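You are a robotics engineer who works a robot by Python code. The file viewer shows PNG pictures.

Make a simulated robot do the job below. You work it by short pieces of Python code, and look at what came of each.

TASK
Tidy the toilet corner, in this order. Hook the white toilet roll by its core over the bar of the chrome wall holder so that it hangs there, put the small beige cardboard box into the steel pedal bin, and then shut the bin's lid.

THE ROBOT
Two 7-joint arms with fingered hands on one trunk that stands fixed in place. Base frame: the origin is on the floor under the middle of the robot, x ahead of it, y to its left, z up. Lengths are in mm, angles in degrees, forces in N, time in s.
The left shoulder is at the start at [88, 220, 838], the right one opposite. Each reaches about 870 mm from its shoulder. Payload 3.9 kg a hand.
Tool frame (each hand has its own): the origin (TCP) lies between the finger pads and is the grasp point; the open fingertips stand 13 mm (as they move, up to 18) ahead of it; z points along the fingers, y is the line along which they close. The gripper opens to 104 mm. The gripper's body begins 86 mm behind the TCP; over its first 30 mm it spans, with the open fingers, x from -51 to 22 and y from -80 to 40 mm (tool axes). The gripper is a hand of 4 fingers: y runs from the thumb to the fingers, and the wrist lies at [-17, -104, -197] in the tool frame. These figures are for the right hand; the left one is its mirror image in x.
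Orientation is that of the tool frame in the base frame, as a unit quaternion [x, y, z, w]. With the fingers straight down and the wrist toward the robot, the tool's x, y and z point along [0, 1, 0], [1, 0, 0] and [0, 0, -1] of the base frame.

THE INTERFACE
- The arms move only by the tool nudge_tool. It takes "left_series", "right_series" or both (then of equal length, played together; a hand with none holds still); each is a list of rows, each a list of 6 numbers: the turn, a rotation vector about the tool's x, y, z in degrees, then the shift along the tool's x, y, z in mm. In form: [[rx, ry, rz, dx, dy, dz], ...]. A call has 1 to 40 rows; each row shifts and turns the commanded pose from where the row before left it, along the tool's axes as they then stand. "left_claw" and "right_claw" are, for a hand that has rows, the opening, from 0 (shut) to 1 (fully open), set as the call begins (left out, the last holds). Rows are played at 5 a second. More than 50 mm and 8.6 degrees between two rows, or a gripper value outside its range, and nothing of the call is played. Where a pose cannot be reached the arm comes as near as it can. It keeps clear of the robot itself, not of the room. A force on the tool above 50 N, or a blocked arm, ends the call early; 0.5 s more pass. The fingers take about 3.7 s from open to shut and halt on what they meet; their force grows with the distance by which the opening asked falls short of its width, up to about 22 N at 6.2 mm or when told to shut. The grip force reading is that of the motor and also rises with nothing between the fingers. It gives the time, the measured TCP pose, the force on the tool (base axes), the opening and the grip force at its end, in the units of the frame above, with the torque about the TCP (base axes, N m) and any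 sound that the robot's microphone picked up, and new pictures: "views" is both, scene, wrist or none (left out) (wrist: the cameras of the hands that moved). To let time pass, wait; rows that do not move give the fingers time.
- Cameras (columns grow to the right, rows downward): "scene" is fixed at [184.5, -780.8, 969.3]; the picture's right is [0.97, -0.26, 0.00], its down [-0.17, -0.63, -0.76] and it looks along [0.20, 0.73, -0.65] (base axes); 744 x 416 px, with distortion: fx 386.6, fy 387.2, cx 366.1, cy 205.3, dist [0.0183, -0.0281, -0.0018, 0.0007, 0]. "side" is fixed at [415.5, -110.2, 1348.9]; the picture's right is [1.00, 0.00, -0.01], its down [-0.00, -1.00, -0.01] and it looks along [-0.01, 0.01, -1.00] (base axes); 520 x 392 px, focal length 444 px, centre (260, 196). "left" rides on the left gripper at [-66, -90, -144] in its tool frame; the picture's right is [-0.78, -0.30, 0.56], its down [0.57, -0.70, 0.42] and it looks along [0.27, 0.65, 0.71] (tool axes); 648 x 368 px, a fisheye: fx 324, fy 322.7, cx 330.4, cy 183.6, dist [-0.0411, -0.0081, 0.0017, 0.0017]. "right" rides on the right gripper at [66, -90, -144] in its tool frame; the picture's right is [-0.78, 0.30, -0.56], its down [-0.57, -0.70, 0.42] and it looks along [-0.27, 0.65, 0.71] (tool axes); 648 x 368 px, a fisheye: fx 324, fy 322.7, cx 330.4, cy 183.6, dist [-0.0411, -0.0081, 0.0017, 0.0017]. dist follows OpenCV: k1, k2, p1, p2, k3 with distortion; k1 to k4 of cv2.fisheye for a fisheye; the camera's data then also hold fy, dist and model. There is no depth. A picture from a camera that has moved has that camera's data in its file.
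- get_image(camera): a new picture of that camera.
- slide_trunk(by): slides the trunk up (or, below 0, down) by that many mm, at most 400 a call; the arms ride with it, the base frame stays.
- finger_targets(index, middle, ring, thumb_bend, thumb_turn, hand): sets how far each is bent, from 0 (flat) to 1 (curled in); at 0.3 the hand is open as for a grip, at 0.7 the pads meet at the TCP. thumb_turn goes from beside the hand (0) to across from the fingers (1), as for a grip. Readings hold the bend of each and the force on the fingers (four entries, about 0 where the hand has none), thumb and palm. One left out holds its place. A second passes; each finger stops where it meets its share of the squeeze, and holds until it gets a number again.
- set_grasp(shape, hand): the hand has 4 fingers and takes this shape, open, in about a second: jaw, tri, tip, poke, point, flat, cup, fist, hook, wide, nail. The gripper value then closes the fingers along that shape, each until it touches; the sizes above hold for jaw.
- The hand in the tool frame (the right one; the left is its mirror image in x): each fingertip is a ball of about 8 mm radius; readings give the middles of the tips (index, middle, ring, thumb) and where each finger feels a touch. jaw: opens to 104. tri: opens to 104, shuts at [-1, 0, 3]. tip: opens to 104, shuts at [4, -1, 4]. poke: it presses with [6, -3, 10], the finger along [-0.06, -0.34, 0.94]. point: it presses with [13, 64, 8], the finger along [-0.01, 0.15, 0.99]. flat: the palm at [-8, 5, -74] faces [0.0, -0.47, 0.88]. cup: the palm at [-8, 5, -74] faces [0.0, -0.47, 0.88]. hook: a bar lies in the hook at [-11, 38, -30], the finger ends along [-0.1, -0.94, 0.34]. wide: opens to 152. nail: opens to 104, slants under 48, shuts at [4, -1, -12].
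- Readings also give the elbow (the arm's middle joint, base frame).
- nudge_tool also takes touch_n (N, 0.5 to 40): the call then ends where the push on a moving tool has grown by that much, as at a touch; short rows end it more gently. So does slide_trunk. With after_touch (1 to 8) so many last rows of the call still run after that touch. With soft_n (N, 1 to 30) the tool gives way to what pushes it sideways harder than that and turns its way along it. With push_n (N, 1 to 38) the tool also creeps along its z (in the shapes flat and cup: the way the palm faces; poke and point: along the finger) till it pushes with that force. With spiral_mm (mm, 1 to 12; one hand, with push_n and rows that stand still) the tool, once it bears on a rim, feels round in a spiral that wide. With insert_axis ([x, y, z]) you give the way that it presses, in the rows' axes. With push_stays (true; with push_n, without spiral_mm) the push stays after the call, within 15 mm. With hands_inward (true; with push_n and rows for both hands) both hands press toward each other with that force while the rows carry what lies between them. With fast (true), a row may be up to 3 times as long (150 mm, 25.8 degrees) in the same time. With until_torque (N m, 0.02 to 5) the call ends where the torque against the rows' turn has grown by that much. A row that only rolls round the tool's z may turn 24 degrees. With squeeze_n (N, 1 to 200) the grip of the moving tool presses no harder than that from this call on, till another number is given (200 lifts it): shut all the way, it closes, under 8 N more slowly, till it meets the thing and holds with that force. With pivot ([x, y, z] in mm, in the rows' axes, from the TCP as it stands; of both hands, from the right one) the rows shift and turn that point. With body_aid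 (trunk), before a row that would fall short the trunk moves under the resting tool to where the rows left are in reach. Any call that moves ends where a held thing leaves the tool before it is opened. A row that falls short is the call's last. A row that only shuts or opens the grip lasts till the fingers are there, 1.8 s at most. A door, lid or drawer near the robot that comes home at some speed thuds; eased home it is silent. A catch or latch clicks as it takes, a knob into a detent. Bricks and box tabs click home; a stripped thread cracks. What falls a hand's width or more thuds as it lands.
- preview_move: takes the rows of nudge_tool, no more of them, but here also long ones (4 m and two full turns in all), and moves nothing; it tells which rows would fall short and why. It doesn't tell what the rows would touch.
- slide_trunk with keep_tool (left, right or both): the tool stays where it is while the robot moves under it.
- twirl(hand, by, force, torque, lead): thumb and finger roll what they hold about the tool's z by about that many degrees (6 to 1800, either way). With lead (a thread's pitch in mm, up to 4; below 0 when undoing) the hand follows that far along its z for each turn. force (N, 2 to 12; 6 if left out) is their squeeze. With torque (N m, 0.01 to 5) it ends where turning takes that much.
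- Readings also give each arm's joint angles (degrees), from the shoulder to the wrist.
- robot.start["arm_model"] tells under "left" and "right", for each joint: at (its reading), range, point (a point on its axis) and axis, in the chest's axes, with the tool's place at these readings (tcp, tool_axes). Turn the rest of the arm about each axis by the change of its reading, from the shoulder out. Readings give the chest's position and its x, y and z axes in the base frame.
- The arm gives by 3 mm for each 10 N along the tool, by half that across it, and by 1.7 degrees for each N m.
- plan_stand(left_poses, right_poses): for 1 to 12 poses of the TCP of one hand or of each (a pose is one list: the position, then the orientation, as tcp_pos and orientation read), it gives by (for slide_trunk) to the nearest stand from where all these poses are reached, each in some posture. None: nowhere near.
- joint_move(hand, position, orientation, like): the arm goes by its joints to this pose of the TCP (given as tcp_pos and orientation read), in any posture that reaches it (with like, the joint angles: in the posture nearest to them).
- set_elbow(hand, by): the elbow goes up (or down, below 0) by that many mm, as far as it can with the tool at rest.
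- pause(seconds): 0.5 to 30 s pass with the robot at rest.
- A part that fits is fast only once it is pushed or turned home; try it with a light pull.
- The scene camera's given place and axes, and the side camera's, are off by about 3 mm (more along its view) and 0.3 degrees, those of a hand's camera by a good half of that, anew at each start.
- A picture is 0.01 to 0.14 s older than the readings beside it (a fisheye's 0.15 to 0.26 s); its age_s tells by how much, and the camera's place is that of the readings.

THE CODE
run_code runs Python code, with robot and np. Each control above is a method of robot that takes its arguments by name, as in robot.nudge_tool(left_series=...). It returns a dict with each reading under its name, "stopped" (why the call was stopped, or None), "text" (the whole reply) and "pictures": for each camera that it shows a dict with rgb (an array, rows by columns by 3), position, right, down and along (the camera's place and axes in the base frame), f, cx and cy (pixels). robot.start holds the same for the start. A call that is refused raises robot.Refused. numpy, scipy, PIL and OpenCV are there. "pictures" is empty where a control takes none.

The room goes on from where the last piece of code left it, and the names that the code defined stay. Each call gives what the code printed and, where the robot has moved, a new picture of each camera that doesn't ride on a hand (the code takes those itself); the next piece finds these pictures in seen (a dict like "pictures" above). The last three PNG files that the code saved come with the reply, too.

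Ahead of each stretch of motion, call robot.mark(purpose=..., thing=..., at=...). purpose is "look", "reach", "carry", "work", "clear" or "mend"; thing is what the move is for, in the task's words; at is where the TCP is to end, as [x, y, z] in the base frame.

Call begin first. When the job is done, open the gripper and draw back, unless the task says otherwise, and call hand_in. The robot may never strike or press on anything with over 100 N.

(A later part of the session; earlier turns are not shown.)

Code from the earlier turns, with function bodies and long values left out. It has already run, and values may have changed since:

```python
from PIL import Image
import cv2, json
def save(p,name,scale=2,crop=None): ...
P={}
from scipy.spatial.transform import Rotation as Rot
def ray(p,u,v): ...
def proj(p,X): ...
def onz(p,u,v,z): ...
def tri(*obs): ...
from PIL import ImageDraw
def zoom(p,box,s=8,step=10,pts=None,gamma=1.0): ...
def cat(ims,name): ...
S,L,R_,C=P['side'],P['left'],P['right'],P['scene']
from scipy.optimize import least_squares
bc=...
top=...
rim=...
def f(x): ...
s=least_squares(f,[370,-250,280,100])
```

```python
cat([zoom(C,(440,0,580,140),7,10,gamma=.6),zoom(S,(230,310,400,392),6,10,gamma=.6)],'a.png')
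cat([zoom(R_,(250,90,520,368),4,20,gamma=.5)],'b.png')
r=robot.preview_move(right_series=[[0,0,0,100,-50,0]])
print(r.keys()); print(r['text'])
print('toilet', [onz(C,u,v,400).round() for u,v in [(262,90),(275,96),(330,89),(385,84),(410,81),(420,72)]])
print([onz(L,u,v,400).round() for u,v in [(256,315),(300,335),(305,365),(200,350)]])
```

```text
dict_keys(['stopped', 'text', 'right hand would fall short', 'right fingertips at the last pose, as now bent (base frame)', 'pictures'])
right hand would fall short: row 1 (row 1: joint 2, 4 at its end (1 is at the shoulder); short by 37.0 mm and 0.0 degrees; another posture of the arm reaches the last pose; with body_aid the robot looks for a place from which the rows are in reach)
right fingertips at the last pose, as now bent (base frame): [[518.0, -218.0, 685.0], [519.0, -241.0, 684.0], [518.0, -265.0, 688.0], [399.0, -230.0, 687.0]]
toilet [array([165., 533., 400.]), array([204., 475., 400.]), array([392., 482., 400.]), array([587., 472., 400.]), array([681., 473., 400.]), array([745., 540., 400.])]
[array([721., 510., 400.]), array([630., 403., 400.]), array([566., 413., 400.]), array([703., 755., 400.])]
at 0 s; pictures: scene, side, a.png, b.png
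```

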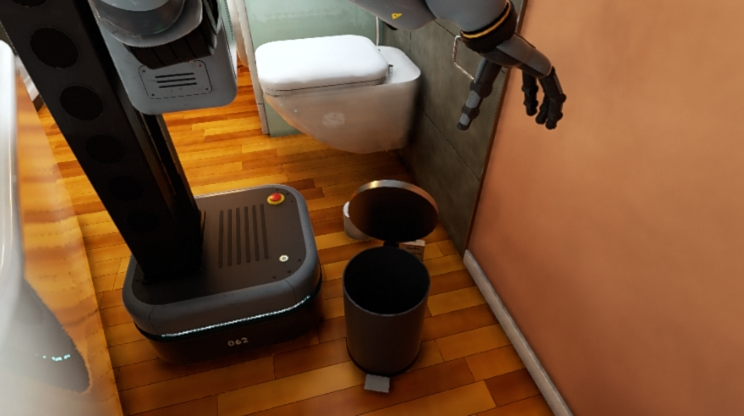

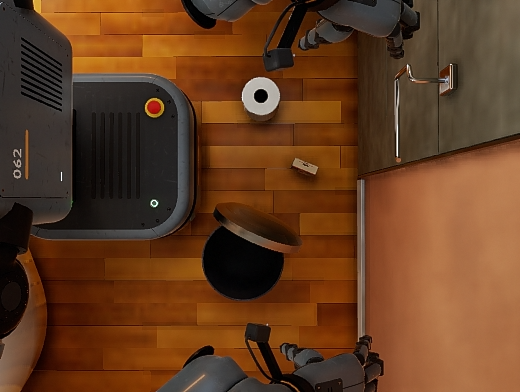

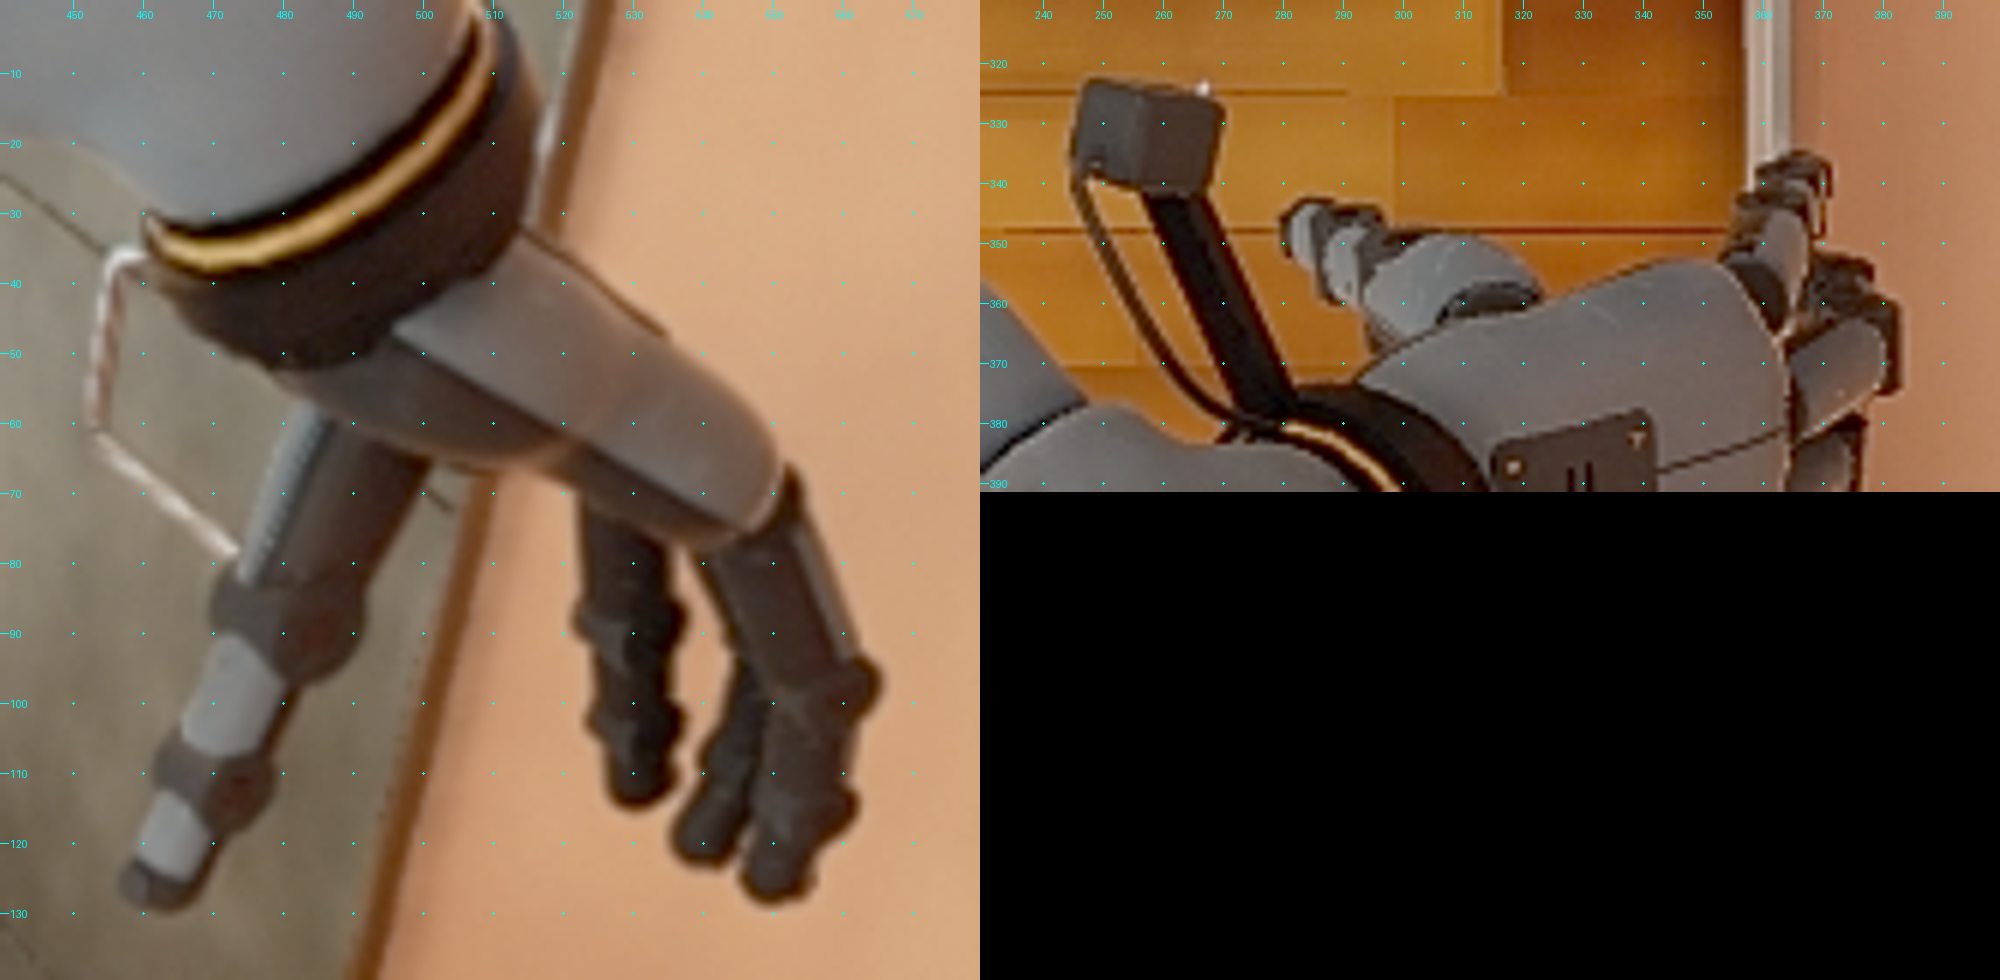

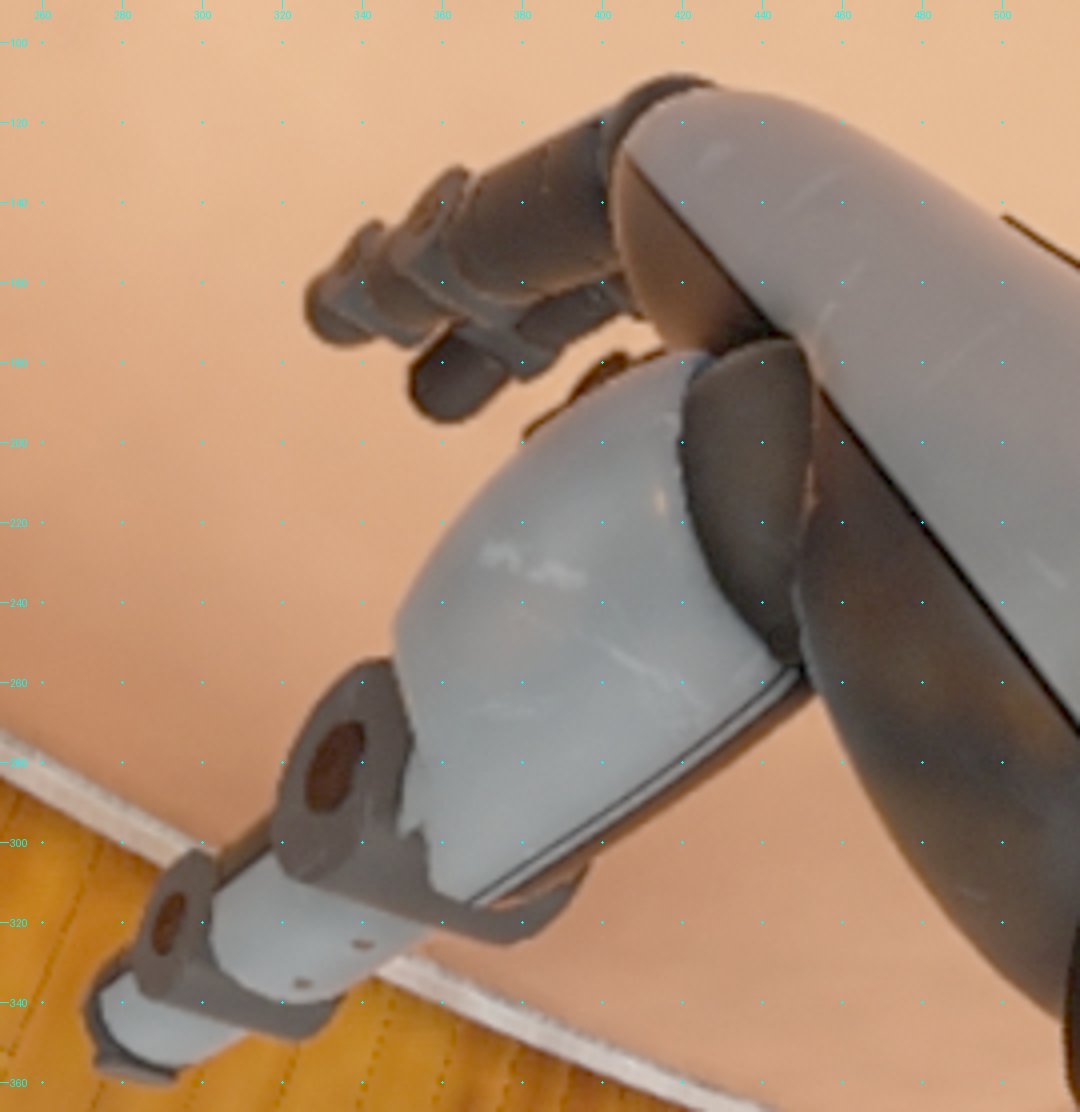

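```python
st=robot.start
def pose(r,h): return np.array(r[h+'_tcp_pos'],float),Rot.from_quat(r[h+'_orientation']).as_matrix()
pR,RR=pose(st,'right')
def ontx(p,u,v,x):
    o,d=ray(p,u,v);o=RR.T@(o-pR);d=RR.T@d;return (o+d*(x-o[0])/d[0]).round()
print('thumb IP',ontx(C,473,112,-13),ontx(R_,291.5,320,8))
print('thumb MCP',ontx(C,485.5,90,-18),ontx(R_,333,281,8))
print('ring',ontx(C,559,117,-45),ontx(C,561.5,98,-47),ontx(C,547,72,-45))
print('index',ontx(R_,338,154,22),ontx(R_,356,143,22),ontx(C,530,103,12),ontx(C,529.5,88,12))
# lid lower rim circle
lid=[(C,348,208),(C,351,198),(C,362,191),(C,387,186.3),(C,410,190.5),(C,428,201),(C,437.7,215),(C,432,230),(C,415,239),(C,396,241.3),(C,375,238),(C,356,226),
 (S,213,214),(S,222,225),(S,240,236.5),(S,260,246),(S,280,252),(S,293,252.8),(R_,28,337.5),(R_,133,266.5),(R_,60,318.5),(R_,110,283)]
def lidf(x):
    c=x[:3];az,el,rad=x[3],x[4],x[5]
    f=np.array([np.cos(az),np.sin(az),0]);h=np.array([-f[1],f[0],0]);u=f*np.cos(el)+np.array([0,0,np.sin(el)])
    t=np.linspace(0,2*np.pi,1500)
    return c+rad*(np.outer(np.cos(t),u)+np.outer(np.sin(t),h)),u,f,h
def f(x):
    X=lidf(x)[0];pr={id(p):proj(p,X) for p in (C,S,R_)}
    return [np.min(np.linalg.norm(pr[id(p)]-[u,v],axis=1)) for p,u,v in lid]
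s=least_squares(f,[395,-185,375,np.radians(-113),np.radians(80),100],diff_step=1e-3);print(s.x,np.degrees(s.x[3:5]),np.round(s.fun,1))
LID=s.x;X,u,fw,hh=lidf(s.x);print('lid top',s.x[:3]+u*s.x[5],'hinge',s.x[:3]-u*s.x[5])
AM=st['arm_model']
def fk(h,q):
    m=AM[h];Rm=np.eye(3);t=np.zeros(3);pts=[];ax=[]
    for i in range(7):
        p=np.array(m['point'][i]);a=np.array(m['axis'][i]);a=a/np.linalg.norm(a)
        pts.append(Rm@p+t);ax.append(Rm@a)
        Ri=Rot.from_rotvec(a*np.radians(q[i]-m['at'][i])).as_matrix()
        t=t+Rm@(p-Ri@p);Rm=Rm@Ri
    return Rm@np.array(m['tcp'])+t,Rm@np.array(m['tool_axes']).T,np.array(pts),np.array(ax)
for h in ('left','right'):
    p,Rm,pts,ax=fk(h,np.zeros(7));print(p.round(),Rm.round(2),pts.round(),ax.round(2))
```

```text
thumb IP [-13. -54. -28.] [  8. -49.  -7.]
thumb MCP [-18. -45. -61.] [  8. -32. -32.]
ring [-45.  63. -20.] [-47.  54. -50.] [-45.  20. -88.]
index [ 22.  52. -13.] [ 22.  47. -34.] [ 12.  55. -15.] [ 12.  46. -40.]
[ 402.40196401 -179.22676936  387.93745397   -1.98031103    1.41505011
   99.05809075] [-113.46346423   81.07639891] [0.6 0.7 0.6 1.  0.9 0.4 1.6 0.6 0.7 0.9 0.4 1.1 1.9 0.2 0.2 0.5 0.1 0.9
 1.2 0.5 1.7 0.5]
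lid top [ 396.28392149 -193.32187618  485.79655096] hinge [ 408.52000653 -165.13166255  290.07835698]
[  35.  268. -850.] [[-0.   0.8 -0.6]
 [ 1.  -0.  -0. ]
 [-0.  -0.6 -0.8]] [[  70.  154.    0.]
 [  70.  223.    0.]
 [  70.  223.  -87.]
 [ 100.  223. -289.]
 [  70.  223. -398.]
 [  70.  285. -630.]
 [  70.  285. -685.]] [[ 0.   -0.96 -0.3 ]
 [ 1.   -0.    0.  ]
 [-0.    0.    1.  ]
 [-0.   -1.   -0.  ]
 [-0.    0.    1.  ]
 [-0.   -1.   -0.  ]
 [-0.    0.    1.  ]]
[  35. -268. -850.] [[-0.   0.8 -0.6]
 [ 1.  -0.  -0. ]
 [-0.  -0.6 -0.8]] [[  70. -154.    0.]
 [  70. -223.    0.]
 [  70. -223.  -87.]
 [ 100. -223. -289.]
 [  70. -223. -398.]
 [  70. -285. -630.]
 [  70. -285. -685.]] [[ 0.   -0.96  0.3 ]
 [-1.    0.   -0.  ]
 [ 0.    0.   -1.  ]
 [ 0.   -1.    0.  ]
 [ 0.   -0.   -1.  ]
 [ 0.   -1.    0.  ]
 [ 0.   -0.   -1.  ]]
at 0 s; pictures: none, as the robot has not moved
```

```python
from scipy.spatial.transform import Slerp, RotationSpline
from scipy.interpolate import CubicSpline, PchipInterpolator
from scipy.spatial import cKDTree
def rx(a):return Rot.from_euler('x',a,degrees=True).as_matrix()
def ry(a):return Rot.from_euler('y',a,degrees=True).as_matrix()
def rz(a):return Rot.from_euler('z',a,degrees=True).as_matrix()
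D0=np.array([[0,1,0],[1,0,0],[0,0,-1.]])
def path(wps,v=35,w=6,n=None,ease=True):
    ps=np.array([p for p,_ in wps],float);Rs=Rot.from_matrix([R for _,R in wps])
    d=[max(np.linalg.norm(ps[i+1]-ps[i])/v,np.degrees((Rs[i].inv()*Rs[i+1]).magnitude())/w,1e-3) for i in range(len(ps)-1)]
    s=np.r_[0,np.cumsum(d)]
    cp=CubicSpline(s,ps,bc_type='natural');cr=RotationSpline(s,Rs)
    if n is None:n=max(1,int(np.ceil(s[-1]*(1.25 if ease else 1))))
    t=(np.arange(n)+.5)/n
    vel=np.minimum(1,np.minimum(t,1-t)/.2+.15) if ease else np.ones(n)
    u=np.r_[0,np.cumsum(vel)];u=u/u[-1]*s[-1]
    return [(cp(x),cr(x).as_matrix()) for x in u]
def rows(ps):
    out=[]
    for (p0,R0),(p1,R1) in zip(ps[:-1],ps[1:]):
        out.append([float(x) for x in np.r_[Rot.from_matrix(R0.T@R1).as_rotvec(degrees=True),R0.T@(p1-p0)]])
    return out
def ik(h,q,p,R,chest,it=40,k=0.0):
    q=np.array(q,float);rg=np.array(AM[h]['range']);mid=rg.mean(1);hw=(rg[:,1]-rg[:,0])/2
    for i in range(it):
        t,Rm,pts,ax=fk(h,q)
        e=np.r_[(p-chest-t)/300,Rot.from_matrix(R@Rm.T).as_rotvec()]
        J=np.vstack([np.cross(ax,t-pts).T/300,ax.T])
        z=(q-mid)/hw;W=np.diag(np.clip(1.05-np.abs(z)**6,.02,1))
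        Jp=W@J.T@np.linalg.inv(J@W@J.T+1e-4*np.eye(6))
        dq=Jp@e
        if i<it//2: dq+=(np.eye(7)-Jp@J)@(-k*z**3)
        dq*=min(1,.2/max(np.abs(dq).max(),1e-9))
        q=np.clip(q+np.degrees(dq),rg[:,0]+1,rg[:,1]-1)
    return q,np.linalg.norm(e[:3])*300+np.degrees(np.linalg.norm(e[3:]))
# obstacles
BIN=np.array([367.,-255,0]);lc=LID[:3];_,lu,lf,lh=lidf(LID);ln=np.cross(lu,lh);ln*=np.sign(ln[1])
pts=[]
for r_ in np.linspace(0,100,11):
    for a in np.linspace(0,2*np.pi,60):
        b=lc+r_*(np.cos(a)*lu+np.sin(a)*lh);pts+=[b,b+ln*(17+20*(1-(r_/100)**2))]
T_lid=cKDTree(pts)
T_bin=cKDTree([BIN+[98*np.cos(a),98*np.sin(a),z] for a in np.linspace(0,2*np.pi,120) for z in np.linspace(0,277,40)])
def seg(a,b,r,n=6):return [np.r_[np.array(a)+(np.array(b)-np.array(a))*t,r] for t in np.linspace(0,1,n)]
def handsph(h,op=104):
    y=op/2+8;k=(y-60)
    s=seg([0,-y,1],[-5,-39+k*.45,-46],11)+seg([-5,-39+k*.45,-46],[-5,-22,-90],16)
    for x in (12,-11,-37): s+=seg([x,y,3],[x,64+k*.75,-19],9.5,3)+seg([x,64+k*.75,-19],[x,57+k*.4,-47],10,3)+seg([x,57+k*.4,-47],[x,25,-84],11,4)
    for x in (7,-13,-33): s+=seg([x,20,-87],[x,-50,-130],19)
    s+=seg([-17,-62,-141],[-17,-104,-197],42,4)+[np.r_[69,-98,-153,24]]+seg([66,-95,-150],[10,-70,-155],10,4)
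    s=np.array(s)
    if h=='left':s[:,0]*=-1
    return s
def body(h,q,chest,op=104):
    t,Rm,pts,ax=fk(h,q);s=handsph(h,op);s[:,:3]=s[:,:3]@Rm.T+t
    fe=pts[4]+ax[4]*((pts[5]-pts[4])@ax[4])
    a=np.array(seg(pts[2],pts[3],55)+seg(pts[3],pts[4],52,3)+seg(pts[4],fe,45,8)+seg(fe,pts[5],47,3))
    s=np.vstack([s,a]);s[:,:3]+=chest;return s
def clear(s,other=None):
    c=s[:,:3];r=s[:,3]
    o=dict(lid=(T_lid.query(c)[0]-r).min(),bin=(T_bin.query(c)[0]-r).min(),wall=(698-c[:,0]-r).min(),
      base=(np.linalg.norm(np.maximum(0,np.c_[c[:,0]-235,np.abs(c[:,1])-218,c[:,2]-260]),axis=1)-r).min())
    if other is not None:o['other']=(np.linalg.norm(c[:,None]-other[None,:,:3],axis=2)-r[:,None]-other[None,:,3]).min()
    return {k:int(v) for k,v in o.items()}
def sim(h,q,ps,chest,qo=None,op=104,k=.02,every=3):
    oh='left' if h=='right' else 'right'
    oth=body(oh,qo,chest) if qo is not None else None
    for i,(p,R) in enumerate(ps):
        q,e=ik(h,q,p,R,chest,20,k)
        if i%every==0 or i==len(ps)-1: print(i,p.round(),q.round(),round(e,1),'elb',(fk(h,q)[2][3]+chest).round(),clear(body(h,q,chest,op),oth))
    return q
np.set_printoptions(suppress=True,linewidth=200)
CH=np.array(st['chest position']);qR=np.array(st['right_joint angles']);qL=np.array(st['left_joint angles'])
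ROLL=np.array([409.,184,96])
G=ry(-12)@rx(5)   # tool relative to the roll frame
Rg=rz(75)@D0@G
print('roll axis in tool',Rg.T@[0,0,-1])
pg=ROLL-[0,0,22]+Rg@[6,2,0]
ps=path([(pR,RR),(np.array([490,-90,560.]),rz(40)@D0),(pg+[0,0,290],Rg)])
q=sim('right',qR,ps,CH,qL,152)
print(robot.preview_move(right_series=rows(ps))['text'],[ (ps[-1][0]+Rg@t).round() for t in st['right_fingertips']])
ps2=path([(pg+[0,0,90],Rg),(pg,Rg)])
q=sim('right',q,ps2,CH-[0,0,200],qL,152)
Rh=rx(90)@rz(90)@D0@G
ps3=path([(pg+[0,0,200],Rg),(np.array([500,80,480.]),Slerp([0,1],Rot.from_matrix([Rg,Rh]))(.4).as_matrix()),(np.array([620,-150,605.]),Rh)])
q=sim('right',q,ps3,CH,qL,115)
ps4=path([(np.array([620,-150,605.]),Rh),(np.array([630,0,605.]),Rh)])
q=sim('right',q,ps4,CH,qL,115)
allp=ps[::2]+[ps[-1]]+ps3[::2]+ps4[::2]+[ps4[-1]]
print(robot.preview_move(right_series=rows(allp))['text'])
```

```text
roll axis in tool [0.20791169 0.08525118 0.97442545]
0 [ 508. -331.  688.] [  9. 124. -15. 134.  80. -38.  56.] 0.0 elb [  88. -466.  989.] {'lid': 229, 'bin': 399, 'wall': 96, 'base': 469, 'other': 248}
3 [ 507. -290.  668.] [ 10. 102. -11. 136.  69. -54.  51.] 0.0 elb [ 107. -506.  888.] {'lid': 196, 'bin': 379, 'wall': 93, 'base': 444, 'other': 229}
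6 [ 503. -208.  626.] [ 24.  83. -29. 137.  59. -61.  43.] 0.0 elb [ 155. -502.  801.] {'lid': 134, 'bin': 338, 'wall': 93, 'base': 400, 'other': 205}
9 [ 495. -124.  580.] [ 31.  68. -43. 135.  50. -62.  35.] 0.0 elb [ 201. -472.  744.] {'lid': 80, 'bin': 291, 'wall': 103, 'base': 361, 'other': 195}
12 [481. -45. 531.] [ 36.  55. -55. 129.  41. -62.  30.] 0.0 elb [ 238. -429.  700.] {'lid': 74, 'bin': 250, 'wall': 122, 'base': 318, 'other': 162}
15 [460.  32. 479.] [ 39.  41. -67. 121.  32. -61.  27.] 0.0 elb [ 264. -373.  664.] {'lid': 108, 'bin': 226, 'wall': 150, 'base': 271, 'other': 125}
18 [435. 106. 425.] [ 41.  28. -76. 109.  24. -59.  24.] 0.0 elb [ 278. -308.  636.] {'lid': 92, 'bin': 230, 'wall': 184, 'base': 223, 'other': 126}
21 [411. 170. 376.] [ 42.  15. -83.  95.  20. -55.  21.] 0.0 elb [ 279. -245.  620.] {'lid': 72, 'bin': 257, 'wall': 216, 'base': 181, 'other': 165}
23 [404. 187. 363.] [ 42.  11. -84.  90.  20. -54.  20.] 0.0 elb [ 277. -226.  617.] {'lid': 71, 'bin': 254, 'wall': 225, 'base': 171, 'other': 180}
every row is in reach
right fingertips at the last pose, as now bent (base frame): [[410.0, 247.0, 352.0], [432.0, 242.0, 356.0], [454.0, 236.0, 365.0], [388.0, 131.0, 367.0]] [array([408., 246., 352.]), array([431., 241., 355.]), array([453., 235., 364.]), array([387., 130., 367.])]
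0 [404. 187. 163.] [ 42.  11. -84.  90.  20. -54.  20.] 0.0 elb [ 276. -226.  416.] {'lid': -29, 'bin': 61, 'wall': 225, 'base': 43, 'other': 180}
3 [404. 187.  92.] [ 38.   6. -86.  76.  16. -44.  19.] 0.0 elb [ 253. -207.  398.] {'lid': -4, 'bin': 43, 'wall': 225, 'base': 18, 'other': 244}
4 [404. 187.  73.] [ 36.   4. -87.  71.  15. -41.  19.] 0.0 elb [ 246. -199.  394.] {'lid': 3, 'bin': 43, 'wall': 225, 'base': 14, 'other': 262}
0 [404. 187. 273.] [ 36.   4. -86.  71.  15. -41.  18.] 0.0 elb [ 245. -199.  593.] {'lid': 54, 'bin': 215, 'wall': 231, 'base': 139, 'other': 262}
3 [422. 170. 317.] [ 35.  14. -82.  84.  16. -39.  16.] 0.0 elb [ 251. -246.  598.] {'lid': 48, 'bin': 220, 'wall': 213, 'base': 167, 'other': 226}
6 [458. 133. 399.] [ 37.  29. -76. 100.  24. -29.  11.] 0.0 elb [ 260. -321.  625.] {'lid': 56, 'bin': 245, 'wall': 179, 'base': 230, 'other': 185}
9 [494.  88. 471.] [ 42.  45. -75. 108.  39. -10.   6.] 0.0 elb [ 269. -383.  678.] {'lid': 68, 'bin': 255, 'wall': 145, 'base': 293, 'other': 189}
12 [530.  31. 524.] [ 56.  57. -91. 105.  47.  22.  11.] 0.0 elb [ 286. -417.  758.] {'lid': 44, 'bin': 253, 'wall': 112, 'base': 323, 'other': 159}
15 [566. -37. 563.] [ 56.  59. -93.  91.  41.  51.  23.] 0.0 elb [ 281. -422.  760.] {'lid': 33, 'bin': 219, 'wall': 79, 'base': 323, 'other': 154}
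18 [ 602. -111.  592.] [ 51.  52. -89.  68.  39.  78.  35.] 0.0 elb [ 285. -401.  725.] {'lid': 63, 'bin': 188, 'wall': 47, 'base': 339, 'other': 187}
21 [ 620. -150.  605.] [ 49.  43. -83.  50.  39.  91.  43.] 0.0 elb [ 292. -371.  697.] {'lid': 87, 'bin': 182, 'wall': 30, 'base': 351, 'other': 222}
0 [ 620. -150.  605.] [ 48.  43. -82.  50.  38.  90.  44.] 0.0 elb [ 291. -370.  694.] {'lid': 87, 'bin': 181, 'wall': 30, 'base': 350, 'other': 222}
3 [625. -75. 605.] [ 48.  38. -77.  54.  34.  82.  40.] 0.0 elb [ 297. -348.  683.] {'lid': 47, 'bin': 179, 'wall': 25, 'base': 336, 'other': 158}
6 [630.   0. 605.] [ 49.  30. -75.  52.  32.  76.  38.] 0.0 elb [ 307. -311.  670.] {'lid': 28, 'bin': 189, 'wall': 20, 'base': 329, 'other': 108}
every row is in reach
right fingertips at the last pose, as now bent (base frame): [[621.0, 11.0, 664.0], [644.0, 7.0, 665.0], [666.0, -2.0, 664.0], [630.0, -3.0, 545.0]]
at 0 s; pictures: scene, side
```

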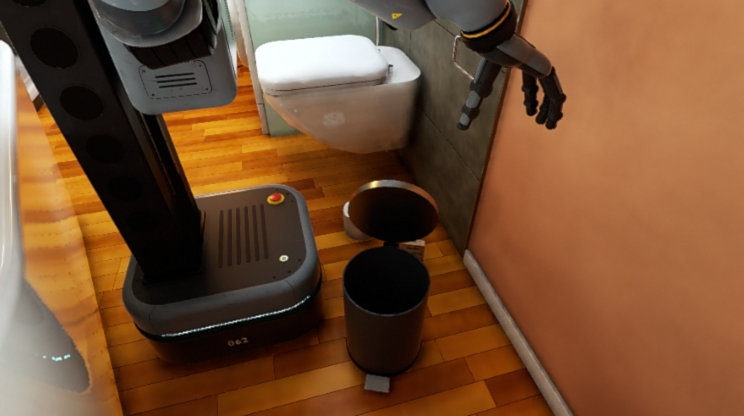

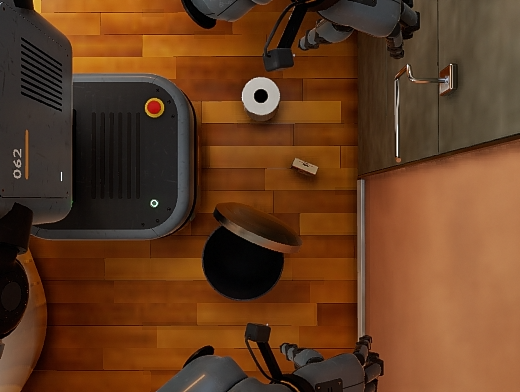

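```python
def swivel(h,q,p,R,chest,op=104,qo=None,n=8,step=9):
    q0,e=ik(h,q,p,R,chest,60,0.02);res=[(q0,e)]
    for sg in (1,-1):
        q=q0.copy();prev=None
        for i in range(n):
            t,Rm,pts,ax=fk(h,q);J=np.vstack([np.cross(ax,t-pts).T/300,ax.T]);nv=np.linalg.svd(J)[2][-1]
            if prev is None: nv=nv*np.sign(nv[0])*sg
            else: nv=nv*np.sign(nv@prev)
            prev=nv
            q2,e=ik(h,q+nv*step*2,p,R,chest,20,0)
            if np.linalg.norm(q2-q)<4 or e>3:break
            q=q2
            res=res+[(q,e)] if sg>0 else [(q,e)]+res
    for q,e in res: print('  ',q.round(),round(e,1),(fk(h,q)[2][3]+chest).round(),clear(body(h,q,chest,op)))
for psi in (60,80):
  for dz in (-110,-130,-150):
    print(psi,dz);swivel('right',[36,4,-87,71,15,-41,19],pg,rz(psi)@D0@G,CH+[0,0,dz],152,n=4,step=12)
print(robot.plan_stand(right_poses=[list(pg)+list(Rot.from_matrix(Rg).as_quat())])['text'])
```

```text
60 -110
   [ 17. -22. -53.  29. -25. -25.  18.] 0.0 [153. -90. 473.] {'lid': 109, 'bin': 168, 'wall': 209, 'base': -8}
   [ 22. -17. -70.  32. -14. -27.  28.] 0.0 [ 169. -107.  470.] {'lid': 84, 'bin': 146, 'wall': 209, 'base': -7}
   [ 28. -13. -86.  35.  -4. -28.  39.] 0.0 [ 192. -121.  474.] {'lid': 58, 'bin': 128, 'wall': 209, 'base': -2}
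   [  36.  -11. -102.   37.    4.  -28.   53.] 0.0 [ 218. -127.  485.] {'lid': 34, 'bin': 120, 'wall': 209, 'base': 5}
   [  44.  -11. -118.   39.   11.  -26.   67.] 0.0 [ 242. -123.  502.] {'lid': 23, 'bin': 125, 'wall': 209, 'base': 15}
   [  52.  -14. -133.   40.   16.  -24.   82.] 0.0 [ 260. -111.  522.] {'lid': 28, 'bin': 137, 'wall': 209, 'base': 15}
   [  58.  -17. -146.   40.   20.  -21.   96.] 0.0 [268. -96. 538.] {'lid': 42, 'bin': 145, 'wall': 209, 'base': 15}
60 -130
   [ 10. -22. -47.  39. -25. -30.   6.] 0.0 [131. -93. 446.] {'lid': 126, 'bin': 173, 'wall': 209, 'base': -9}
   [ 13. -19. -54.  40. -21. -31.  11.] 0.0 [ 140. -105.  442.] {'lid': 113, 'bin': 159, 'wall': 209, 'base': -10}
   [ 20. -13. -69.  43. -11. -33.  23.] 0.0 [ 166. -127.  441.] {'lid': 81, 'bin': 130, 'wall': 209, 'base': -10}
   [ 28.  -8. -84.  45.  -3. -34.  36.] 0.0 [ 198. -142.  449.] {'lid': 48, 'bin': 107, 'wall': 209, 'base': -4}
   [ 37.  -6. -99.  47.   5. -33.  50.] 0.0 [ 232. -147.  465.] {'lid': 20, 'bin': 100, 'wall': 209, 'base': 5}
   [  47.   -7. -114.   48.   11.  -31.   65.] 0.0 [ 261. -140.  489.] {'lid': 4, 'bin': 108, 'wall': 209, 'base': 15}
   [  56.   -9. -129.   49.   16.  -28.   80.] 0.0 [ 281. -123.  515.] {'lid': 10, 'bin': 128, 'wall': 209, 'base': 15}
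   [  64.  -14. -143.   50.   19.  -25.   97.] 0.0 [290. -99. 540.] {'lid': 34, 'bin': 142, 'wall': 209, 'base': 15}
60 -150
   [  6. -22. -45.  47. -25. -35.  -1.] 0.0 [115. -95. 422.] {'lid': 138, 'bin': 176, 'wall': 209, 'base': -11}
   [ 11. -16. -55.  49. -18. -37.   8.] 0.0 [ 133. -116.  416.] {'lid': 115, 'bin': 150, 'wall': 209, 'base': -14}
   [ 19. -10. -69.  51.  -9. -38.  21.] 0.0 [ 165. -142.  416.] {'lid': 79, 'bin': 116, 'wall': 209, 'base': -13}
   [ 28.  -5. -84.  53.  -1. -38.  34.] 0.0 [ 204. -158.  427.] {'lid': 40, 'bin': 91, 'wall': 209, 'base': -5}
   [ 39.  -3. -98.  55.   6. -37.  49.] 0.0 [ 242. -162.  448.] {'lid': 6, 'bin': 83, 'wall': 209, 'base': 5}
   [  49.   -3. -112.   56.   11.  -35.   64.] 0.0 [ 275. -153.  476.] {'lid': -13, 'bin': 94, 'wall': 209, 'base': 14}
   [  59.   -6. -126.   57.   16.  -32.   79.] 0.0 [ 297. -133.  508.] {'lid': -5, 'bin': 119, 'wall': 209, 'base': 15}
   [  68.  -11. -139.   57.   19.  -28.   96.] 0.0 [ 307. -105.  537.] {'lid': 26, 'bin': 139, 'wall': 209, 'base': 15}
80 -110
   [ 16. -22. -45.  35.   4. -28. -33.] 0.0 [155. -91. 473.] {'lid': 102, 'bin': 169, 'wall': 232, 'base': 27}
   [ 21. -16. -61.  37.  11. -27. -21.] 0.0 [ 171. -112.  469.] {'lid': 78, 'bin': 146, 'wall': 232, 'base': 22}
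   [ 27. -11. -77.  39.  17. -24.  -6.] 0.0 [ 193. -129.  471.] {'lid': 52, 'bin': 126, 'wall': 232, 'base': 19}
   [ 34.  -9. -92.  41.  21. -21.   9.] 0.0 [ 218. -138.  481.] {'lid': 28, 'bin': 115, 'wall': 232, 'base': 19}
   [  41.   -8. -106.   41.   22.  -18.   26.] 0.0 [ 240. -138.  494.] {'lid': 12, 'bin': 114, 'wall': 232, 'base': 25}
   [  47.   -9. -119.   40.   19.  -13.   45.] 0.0 [ 256. -132.  509.] {'lid': 7, 'bin': 119, 'wall': 232, 'base': 30}
   [  51.  -11. -130.   38.   13.  -10.   64.] 0.0 [ 266. -123.  520.] {'lid': 11, 'bin': 120, 'wall': 232, 'base': 30}
   [  54.  -12. -138.   36.    3.   -6.   84.] 0.0 [ 269. -116.  527.] {'lid': 16, 'bin': 120, 'wall': 232, 'base': 30}
80 -130
   [ 11. -22. -41.  44.   0. -34. -38.] 0.0 [136. -95. 446.] {'lid': 114, 'bin': 168, 'wall': 232, 'base': 23}
   [ 13. -20. -46.  45.   3. -34. -33.] 0.0 [ 142. -104.  443.] {'lid': 105, 'bin': 158, 'wall': 232, 'base': 21}
   [ 19. -13. -61.  47.  10. -32. -20.] 0.0 [ 165. -130.  440.] {'lid': 76, 'bin': 129, 'wall': 232, 'base': 16}
   [ 26.  -7. -76.  49.  16. -30.  -5.] 0.0 [ 196. -149.  445.] {'lid': 44, 'bin': 105, 'wall': 232, 'base': 16}
   [ 35.  -4. -90.  50.  19. -26.  10.] 0.0 [ 228. -159.  460.] {'lid': 15, 'bin': 94, 'wall': 232, 'base': 20}
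   [  43.   -3. -104.   50.   20.  -22.   27.] 0.0 [ 256. -157.  479.] {'lid': -4, 'bin': 96, 'wall': 232, 'base': 27}
   [  50.   -4. -117.   50.   18.  -18.   46.] 0.0 [ 276. -148.  499.] {'lid': -9, 'bin': 106, 'wall': 232, 'base': 30}
   [  56.   -7. -128.   48.   13.  -14.   65.] 0.0 [ 288. -135.  517.] {'lid': -3, 'bin': 112, 'wall': 232, 'base': 30}
   [  60.   -9. -136.   46.    4.  -10.   84.] 0.0 [ 294. -122.  530.] {'lid': 8, 'bin': 118, 'wall': 232, 'base': 30}
80 -150
   [  7. -22. -40.  51.  -2. -39. -40.] 0.0 [121. -96. 422.] {'lid': 123, 'bin': 168, 'wall': 232, 'base': 17}
   [ 10. -18. -48.  52.   2. -38. -33.] 0.0 [ 133. -113.  417.] {'lid': 108, 'bin': 150, 'wall': 232, 'base': 14}
   [ 17. -10. -62.  55.   9. -37. -19.] 0.0 [ 162. -143.  414.] {'lid': 76, 'bin': 116, 'wall': 232, 'base': 11}
   [ 26.  -4. -76.  56.  15. -34.  -5.] 0.0 [ 198. -164.  423.] {'lid': 40, 'bin': 89, 'wall': 232, 'base': 14}
   [ 35.  -1. -89.  57.  19. -31.  11.] 0.0 [ 235. -174.  441.] {'lid': 6, 'bin': 76, 'wall': 232, 'base': 20}
   [  45.    0. -103.   58.   20.  -26.   28.] 0.0 [ 268. -172.  465.] {'lid': -18, 'bin': 80, 'wall': 232, 'base': 27}
   [  53.   -1. -115.   57.   19.  -22.   46.] 0.0 [ 291. -160.  490.] {'lid': -26, 'bin': 95, 'wall': 232, 'base': 30}
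   [  60.   -4. -126.   56.   14.  -17.   64.] 0.0 [ 305. -144.  513.] {'lid': -16, 'bin': 107, 'wall': 232, 'base': 30}
   [  65.   -7. -135.   54.    6.  -13.   84.] 0.0 [ 312. -127.  530.] {'lid': 2, 'bin': 116, 'wall': 232, 'base': 30}
by: -200.0
at 0 s; pictures: scene, side
```

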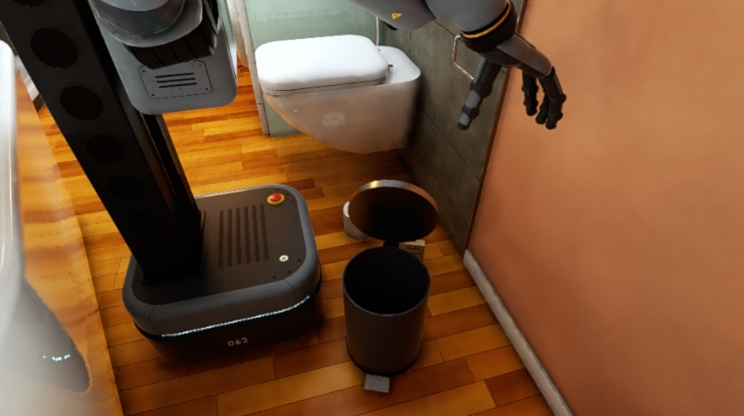

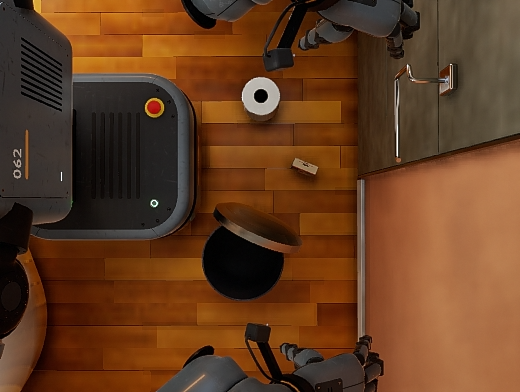

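```python
print('hinge',tri((C,390.5,65),(L,259,358)),tri((C,378.5,49.5),(L,259,358)))
def onx(p,u,v,x):
    o,d=ray(p,u,v); return o+d*(x-o[0])/d[0]
print('toilet at wall',onx(L,256,315,698).round(),onx(C,420,72,698).round(),onx(C,406,146,698).round(),onx(C,400,50,698).round(),onx(L,205,340,698).round())
for z in (420,440): print(z,[onz(C,u,v,z).round() for u,v in [(262,90),(275,96),(330,89),(385,84),(410,81),(420,72)]])
cat([zoom(L,(180,290,400,368),6,20,gamma=.7)],'a.png')
save(C,'b.png',2)
```

```text
hinge (array([598.5, 463.4, 469. ]), [3.1, 3.1]) (array([551.7, 387.3, 550.9]), [15.9, 15.9])
toilet at wall [698. 469. 443.] [698. 431. 447.] [698. 505. 108.] [698. 644. 450.] [698. 657. 449.]
420 [array([166., 487., 420.]), array([203., 430., 420.]), array([385., 437., 420.]), array([573., 428., 420.]), array([663., 429., 420.]), array([725., 494., 420.])]
440 [array([166., 441., 440.]), array([203., 386., 440.]), array([377., 393., 440.]), array([559., 384., 440.]), array([646., 385., 440.]), array([705., 447., 440.])]
at 0 s; pictures: a.png, b.png
```

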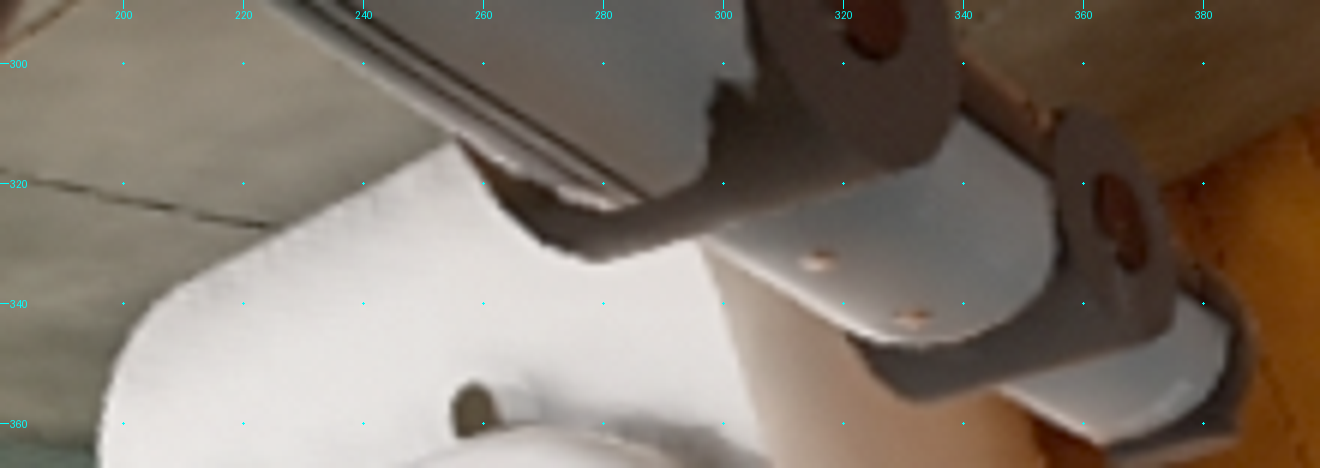

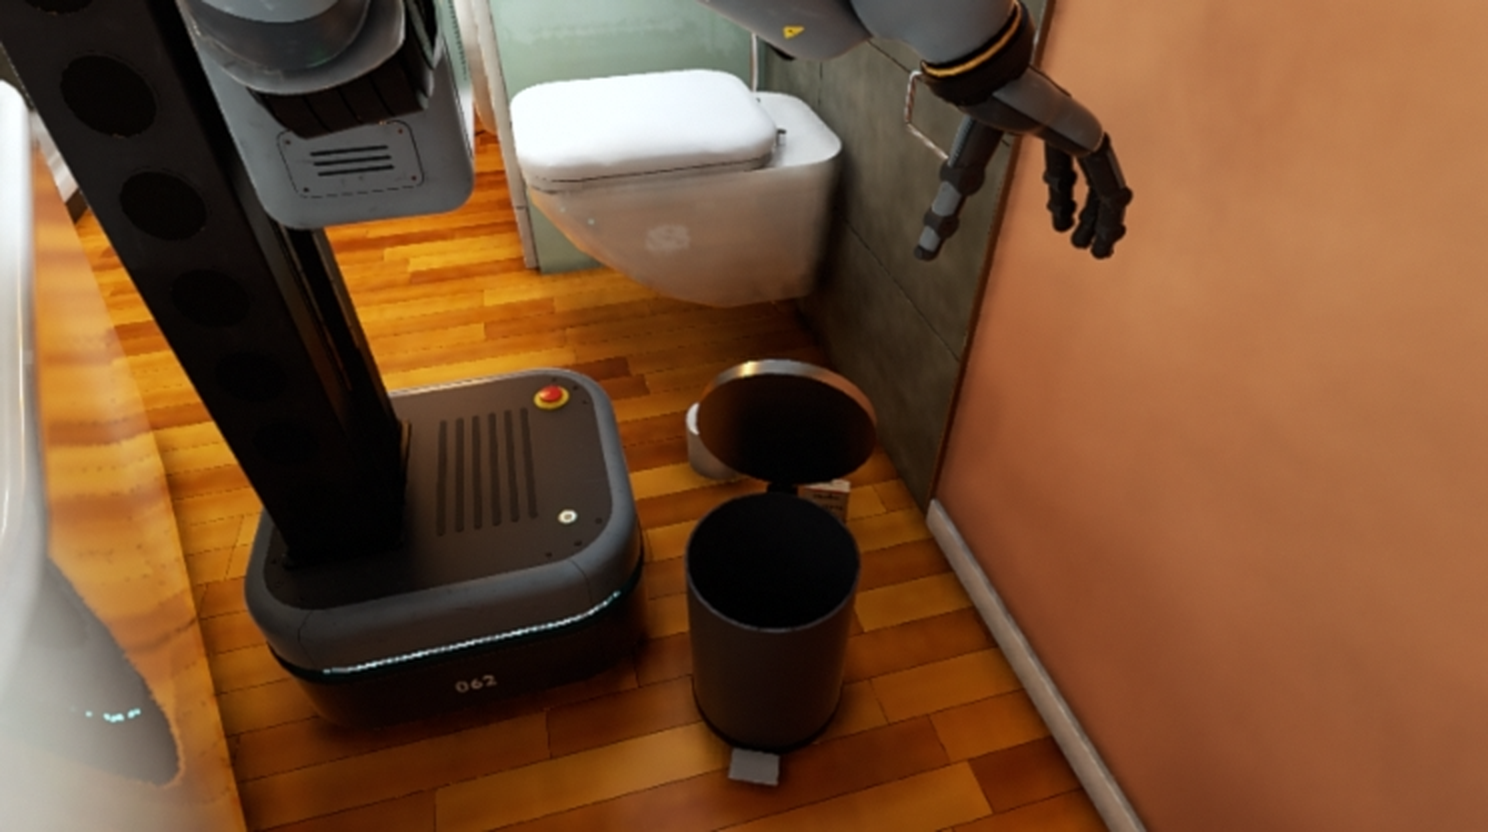

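```python
def rbox(c,x0,x1,y0,y1,z0,z1,rc):
    dx=np.maximum(np.maximum(x0+rc-c[:,0],c[:,0]-x1+rc),0);dy=np.maximum(np.maximum(y0+rc-c[:,1],c[:,1]-y1+rc),0)
    d=np.hypot(dx,dy)-rc;dz=np.maximum(z0-c[:,2],c[:,2]-z1)
    return np.where((d<0)&(dz<0),np.maximum(d,dz),np.hypot(np.maximum(d,0),np.maximum(dz,0)))
HOLD=np.array(seg([639,-45,613],[639,-39,606],4,2)+seg([639,-39,606],[639,92,608],4,20)+seg([639,92,608],[638,94,668],4,10)+seg([638,94,668],[636,68,685],4,5)+seg([636,68,685],[690,68,685],4,10))[:,:3]
T_h=cKDTree(HOLD)
def clear(s,other=None):
    c=s[:,:3];r=s[:,3]
    o=dict(lid=(T_lid.query(c)[0]-r).min(),bin=(T_bin.query(c)[0]-r).min(),wall=(696-c[:,0]-r).min(),
      base=(rbox(c,-230,232,-212,212,0,245,90)-r).min(),
      wc=(np.minimum.reduce([rbox(c,150,800,372,740,390,497,70),rbox(c,210,800,390,720,280,390,90),rbox(c,300,800,410,700,100,280,90)])-r).min(),
      hold=(T_h.query(c)[0]-4-r).min(),floor=(c[:,2]-r).min())
    if other is not None:o['other']=(np.linalg.norm(c[:,None]-other[None,:,:3],axis=2)-r[:,None]-other[None,:,3]).min()
    return {k:int(v) for k,v in o.items() if v<110}
def Rside(a,th): return rz(a+90)@D0@ry(-th)
print(Rside(-70,70).round(2))
for th in (50,70):
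 for a in (-70,-55,-40):
  for dz in (-140,-180) if th==50 else (-180,-220):
    print(th,a,dz);swivel('left',[0,10,0,40,0,-50,0],np.array([409,184,60.]),Rside(a,th),CH+[0,0,dz],152,n=3,step=15)
```

```text
[[-0.12  0.94  0.32]
 [ 0.32  0.34 -0.88]
 [-0.94  0.   -0.34]]
50 -70 -140
   [-14.  29. -24.  80. 123. -10. -41.] 0.0 [ 23. 352. 433.] {'base': 64, 'wc': 39, 'floor': 20}
   [-17.  22. -17.  81. 102. -14. -29.] 0.0 [  7. 323. 423.] {'base': 58, 'wc': 63, 'floor': 20}
   [-19.  10.  -5.  81.  86. -25. -26.] 0.0 [ -3. 268. 411.] {'base': 37, 'wc': 70, 'floor': 20}
   [-18.  -5.  12.  81.  73. -38. -31.] 0.0 [  8. 203. 405.] {'base': 16, 'wc': 66, 'floor': 20}
   [-11. -18.  31.  80.  61. -50. -39.] 0.0 [ 43. 147. 409.] {'base': 7, 'wc': 60, 'floor': 20}
   [ -7. -22.  39.  80.  57. -54. -42.] 0.0 [ 60. 132. 413.] {'base': 8, 'wc': 58, 'floor': 20}
50 -70 -180
   [-20.  30. -28.  92.  66.  -4.  14.] 0.0 [ -8. 353. 401.] {'base': 30, 'wc': 81, 'floor': 20}
   [-22.  25. -21.  93.  74. -10.   1.] 0.0 [-18. 332. 394.] {'base': 35, 'wc': 89, 'floor': 20}
   [-24.  10.  -6.  92.  72. -25. -11.] 0.0 [-29. 266. 378.] {'base': 21, 'wc': 84, 'floor': 20}
   [-23.  -6.   9.  92.  64. -39. -21.] 0.0 [-15. 192. 372.] {'base': -1, 'wc': 75, 'floor': 20}
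   [-16. -22.  28.  92.  55. -53. -31.] 0.0 [ 26. 128. 377.] {'base': -10, 'wc': 66, 'floor': 20}
50 -55 -140
   [-23.  10. -19.  81.  41.   3.  27.] 0.0 [-24. 260. 415.] {'base': -31, 'floor': 20}
   [-23.  10. -16.  84.  62.  -1.   6.] 0.0 [-25. 262. 416.] {'base': -16, 'floor': 20}
   [-24.   7. -11.  85.  74.  -6. -10.] 0.0 [-26. 249. 415.] {'base': -5, 'floor': 20}
   [-24.  -5.   3.  85.  74. -18. -23.] 0.0 [-21. 196. 413.] {'base': -8, 'wc': 108, 'floor': 20}
   [-20. -19.  21.  85.  67. -32. -34.] 0.0 [  8. 135. 418.] {'base': -11, 'wc': 98, 'floor': 20}
   [-18. -22.  25.  85.  65. -35. -36.] 0.0 [ 17. 124. 420.] {'base': -11, 'wc': 96, 'floor': 20}
50 -55 -180
   [-28.   8. -17.  88.  13.  -1.  51.] 0.0 [-48. 245. 382.] {'base': -46, 'floor': 20}
   [-28.   6. -15.  92.  33.  -5.  30.] 0.0 [-50. 240. 383.] {'base': -41, 'floor': 20}
   [-29.   2.  -9.  94.  49. -11.   9.] 0.0 [-50. 219. 382.] {'base': -31, 'floor': 20}
   [-29.  -9.   2.  95.  57. -21.  -9.] 0.0 [-40. 174. 382.] {'base': -27, 'floor': 20}
   [-25. -22.  16.  95.  57. -34. -23.] 0.0 [-11. 118. 389.] {'base': -24, 'wc': 109, 'floor': 20}
50 -40 -140
   [-25. -22.  15.  86.  73. -15. -33.] 0.0 [ -8. 118. 428.] {'base': -29, 'floor': 20}
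   [-26. -18.  10.  86.  73. -11. -29.] 0.0 [-17. 134. 425.] {'base': -30, 'floor': 20}
   [-27. -12.   2.  86.  68.  -4. -17.] 0.0 [-27. 157. 421.] {'base': -31, 'floor': 20}
   [-27. -10.  -3.  84.  49.   1.   4.] 0.0 [-28. 164. 420.] {'base': -40, 'floor': 20}
   [-26. -11.  -4.  80.  28.   4.  25.] 0.0 [-25. 160. 420.] {'base': -53, 'floor': 20}
   [-26. -13.  -2.  76.   6.   7.  44.] 0.0 [-20. 151. 421.] {'base': -64, 'floor': 20}
   [-25. -17.   2.  72. -16.  11.  62.] 0.0 [-12. 138. 422.] {'base': -73, 'floor': 20}
50 -40 -180
   [-31. -17.  -1.  81. -28.   6.  73.] 0.0 [-36. 129. 393.] {'base': -85, 'floor': 20}
   [-31. -15.  -4.  85.  -6.   2.  54.] 0.0 [-41. 136. 392.] {'base': -72, 'floor': 20}
   [-32. -15.  -4.  89.  14.  -1.  33.] 0.0 [-43. 137. 393.] {'base': -60, 'floor': 20}
   [-32. -17.  -1.  93.  34.  -6.  12.] 0.0 [-42. 129. 395.] {'base': -48, 'floor': 20}
   [-31. -22.   5.  95.  48. -12.  -7.] 0.0 [-33. 110. 399.] {'base': -37, 'floor': 20}
70 -70 -180
   [-13.  26. -15.  67. 148. -36. -58.] 0.0 [ 30. 342. 387.] {'base': 80, 'wc': 42, 'floor': 14}
   [-16.  17.  -3.  71. 127. -40. -47.] 0.0 [ 14. 302. 375.] {'base': 67, 'wc': 51, 'floor': 14}
   [-16.   5.  10.  73. 106. -48. -40.] 0.0 [ 13. 252. 365.] {'base': 27, 'wc': 57, 'floor': 14}
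   [-13.  -7.  27.  74.  89. -58. -38.] 0.0 [ 32. 199. 361.] {'base': -6, 'wc': 59, 'floor': 14}
   [ -4. -17.  46.  74.  73. -69. -40.] 0.0 [ 70. 157. 366.] {'base': -18, 'wc': 57, 'floor': 14}
70 -70 -220
   [-19.  29. -14.  82. 142. -30. -49.] 0.0 [ -2. 354. 359.] {'base': 80, 'wc': 50, 'floor': 14}
   [-22.  19.  -4.  85. 120. -35. -37.] 0.0 [-18. 309. 345.] {'base': 63, 'wc': 60, 'floor': 14}
   [-22.   5.   8.  86. 101. -45. -30.] 0.0 [-18. 249. 332.] {'base': 15, 'wc': 67, 'floor': 14}
   [-19.  -9.  22.  87.  85. -57. -30.] 0.0 [  5. 187. 327.] {'base': -30, 'wc': 68, 'floor': 14}
   [ -9. -22.  43.  87.  70. -71. -33.] 0.0 [ 52. 133. 333.] {'base': -41, 'wc': 64, 'floor': 14}
70 -55 -180
   [-19.  19. -11.  71. 161. -29. -73.] 0.0 [ -5. 310. 381.] {'base': 36, 'wc': 92, 'floor': 14}
   [-22.  11.  -1.  75. 139. -30. -59.] 0.0 [-17. 273. 375.] {'base': 36, 'wc': 98, 'floor': 14}
   [-23.   0.   9.  78. 117. -35. -48.] 0.0 [-18. 226. 371.] {'base': 5, 'wc': 103, 'floor': 14}
   [-20. -12.  23.  79.  98. -45. -43.] 0.0 [  0. 173. 370.] {'base': -19, 'wc': 104, 'floor': 14}
   [-13. -22.  39.  80.  84. -55. -42.] 0.0 [ 34. 131. 375.] {'base': -35, 'wc': 104, 'floor': 14}
70 -55 -220
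   [-25.  21. -10.  85. 154. -22. -64.] 0.0 [-36. 316. 353.] {'base': 36, 'wc': 96, 'floor': 14}
   [-27.  13.  -4.  89. 131. -23. -48.] 0.0 [-47. 279. 347.] {'base': 32, 'wc': 103, 'floor': 14}
   [-29.   2.   4.  91. 110. -30. -37.] 0.0 [-48. 228. 341.] {'base': -7, 'wc': 105, 'floor': 14}
   [-27. -12.  16.  92.  93. -41. -33.] 0.0 [-29. 166. 340.] {'base': -36, 'wc': 107, 'floor': 14}
   [-22. -22.  28.  92.  83. -50. -34.] 0.0 [ -1. 124. 344.] {'base': -49, 'wc': 106, 'floor': 14}
70 -40 -180
   [-25.   5.  -0.  73. 163. -27. -83.] 0.0 [-32. 240. 376.] {'base': -19, 'floor': 14}
   [-25.   3.   1.  74. 159. -27. -81.] 0.0 [-32. 235. 376.] {'base': -19, 'floor': 14}
   [-26.  -5.   9.  78. 137. -28. -67.] 0.0 [-32. 195. 377.] {'base': -22, 'floor': 14}
   [-25. -16.  19.  80. 115. -33. -56.] 0.0 [-19. 150. 380.] {'base': -38, 'floor': 14}
   [-22. -22.  27.  81. 105. -38. -53.] 0.0 [ -3. 124. 384.] {'base': -51, 'floor': 14}
70 -40 -220
   [-31.   7.  -3.  86. 163. -20. -81.] 0.0 [-60. 246. 348.] {'base': -19, 'floor': 14}
   [-31.   4.  -1.  87. 153. -19. -74.] 0.0 [-62. 233. 348.] {'base': -19, 'floor': 14}
   [-32.  -4.   4.  91. 130. -21. -58.] 0.0 [-62. 196. 349.] {'base': -30, 'floor': 14}
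   [-32. -15.  11.  93. 110. -27. -46.] 0.0 [-49. 148. 352.] {'base': -49, 'floor': 14}
   [-30. -22.  18.  94.  99. -33. -43.] 0.0 [-33. 117. 356.] {'base': -58, 'floor': 14}
at 0 s; pictures: none, as the robot has not moved
```

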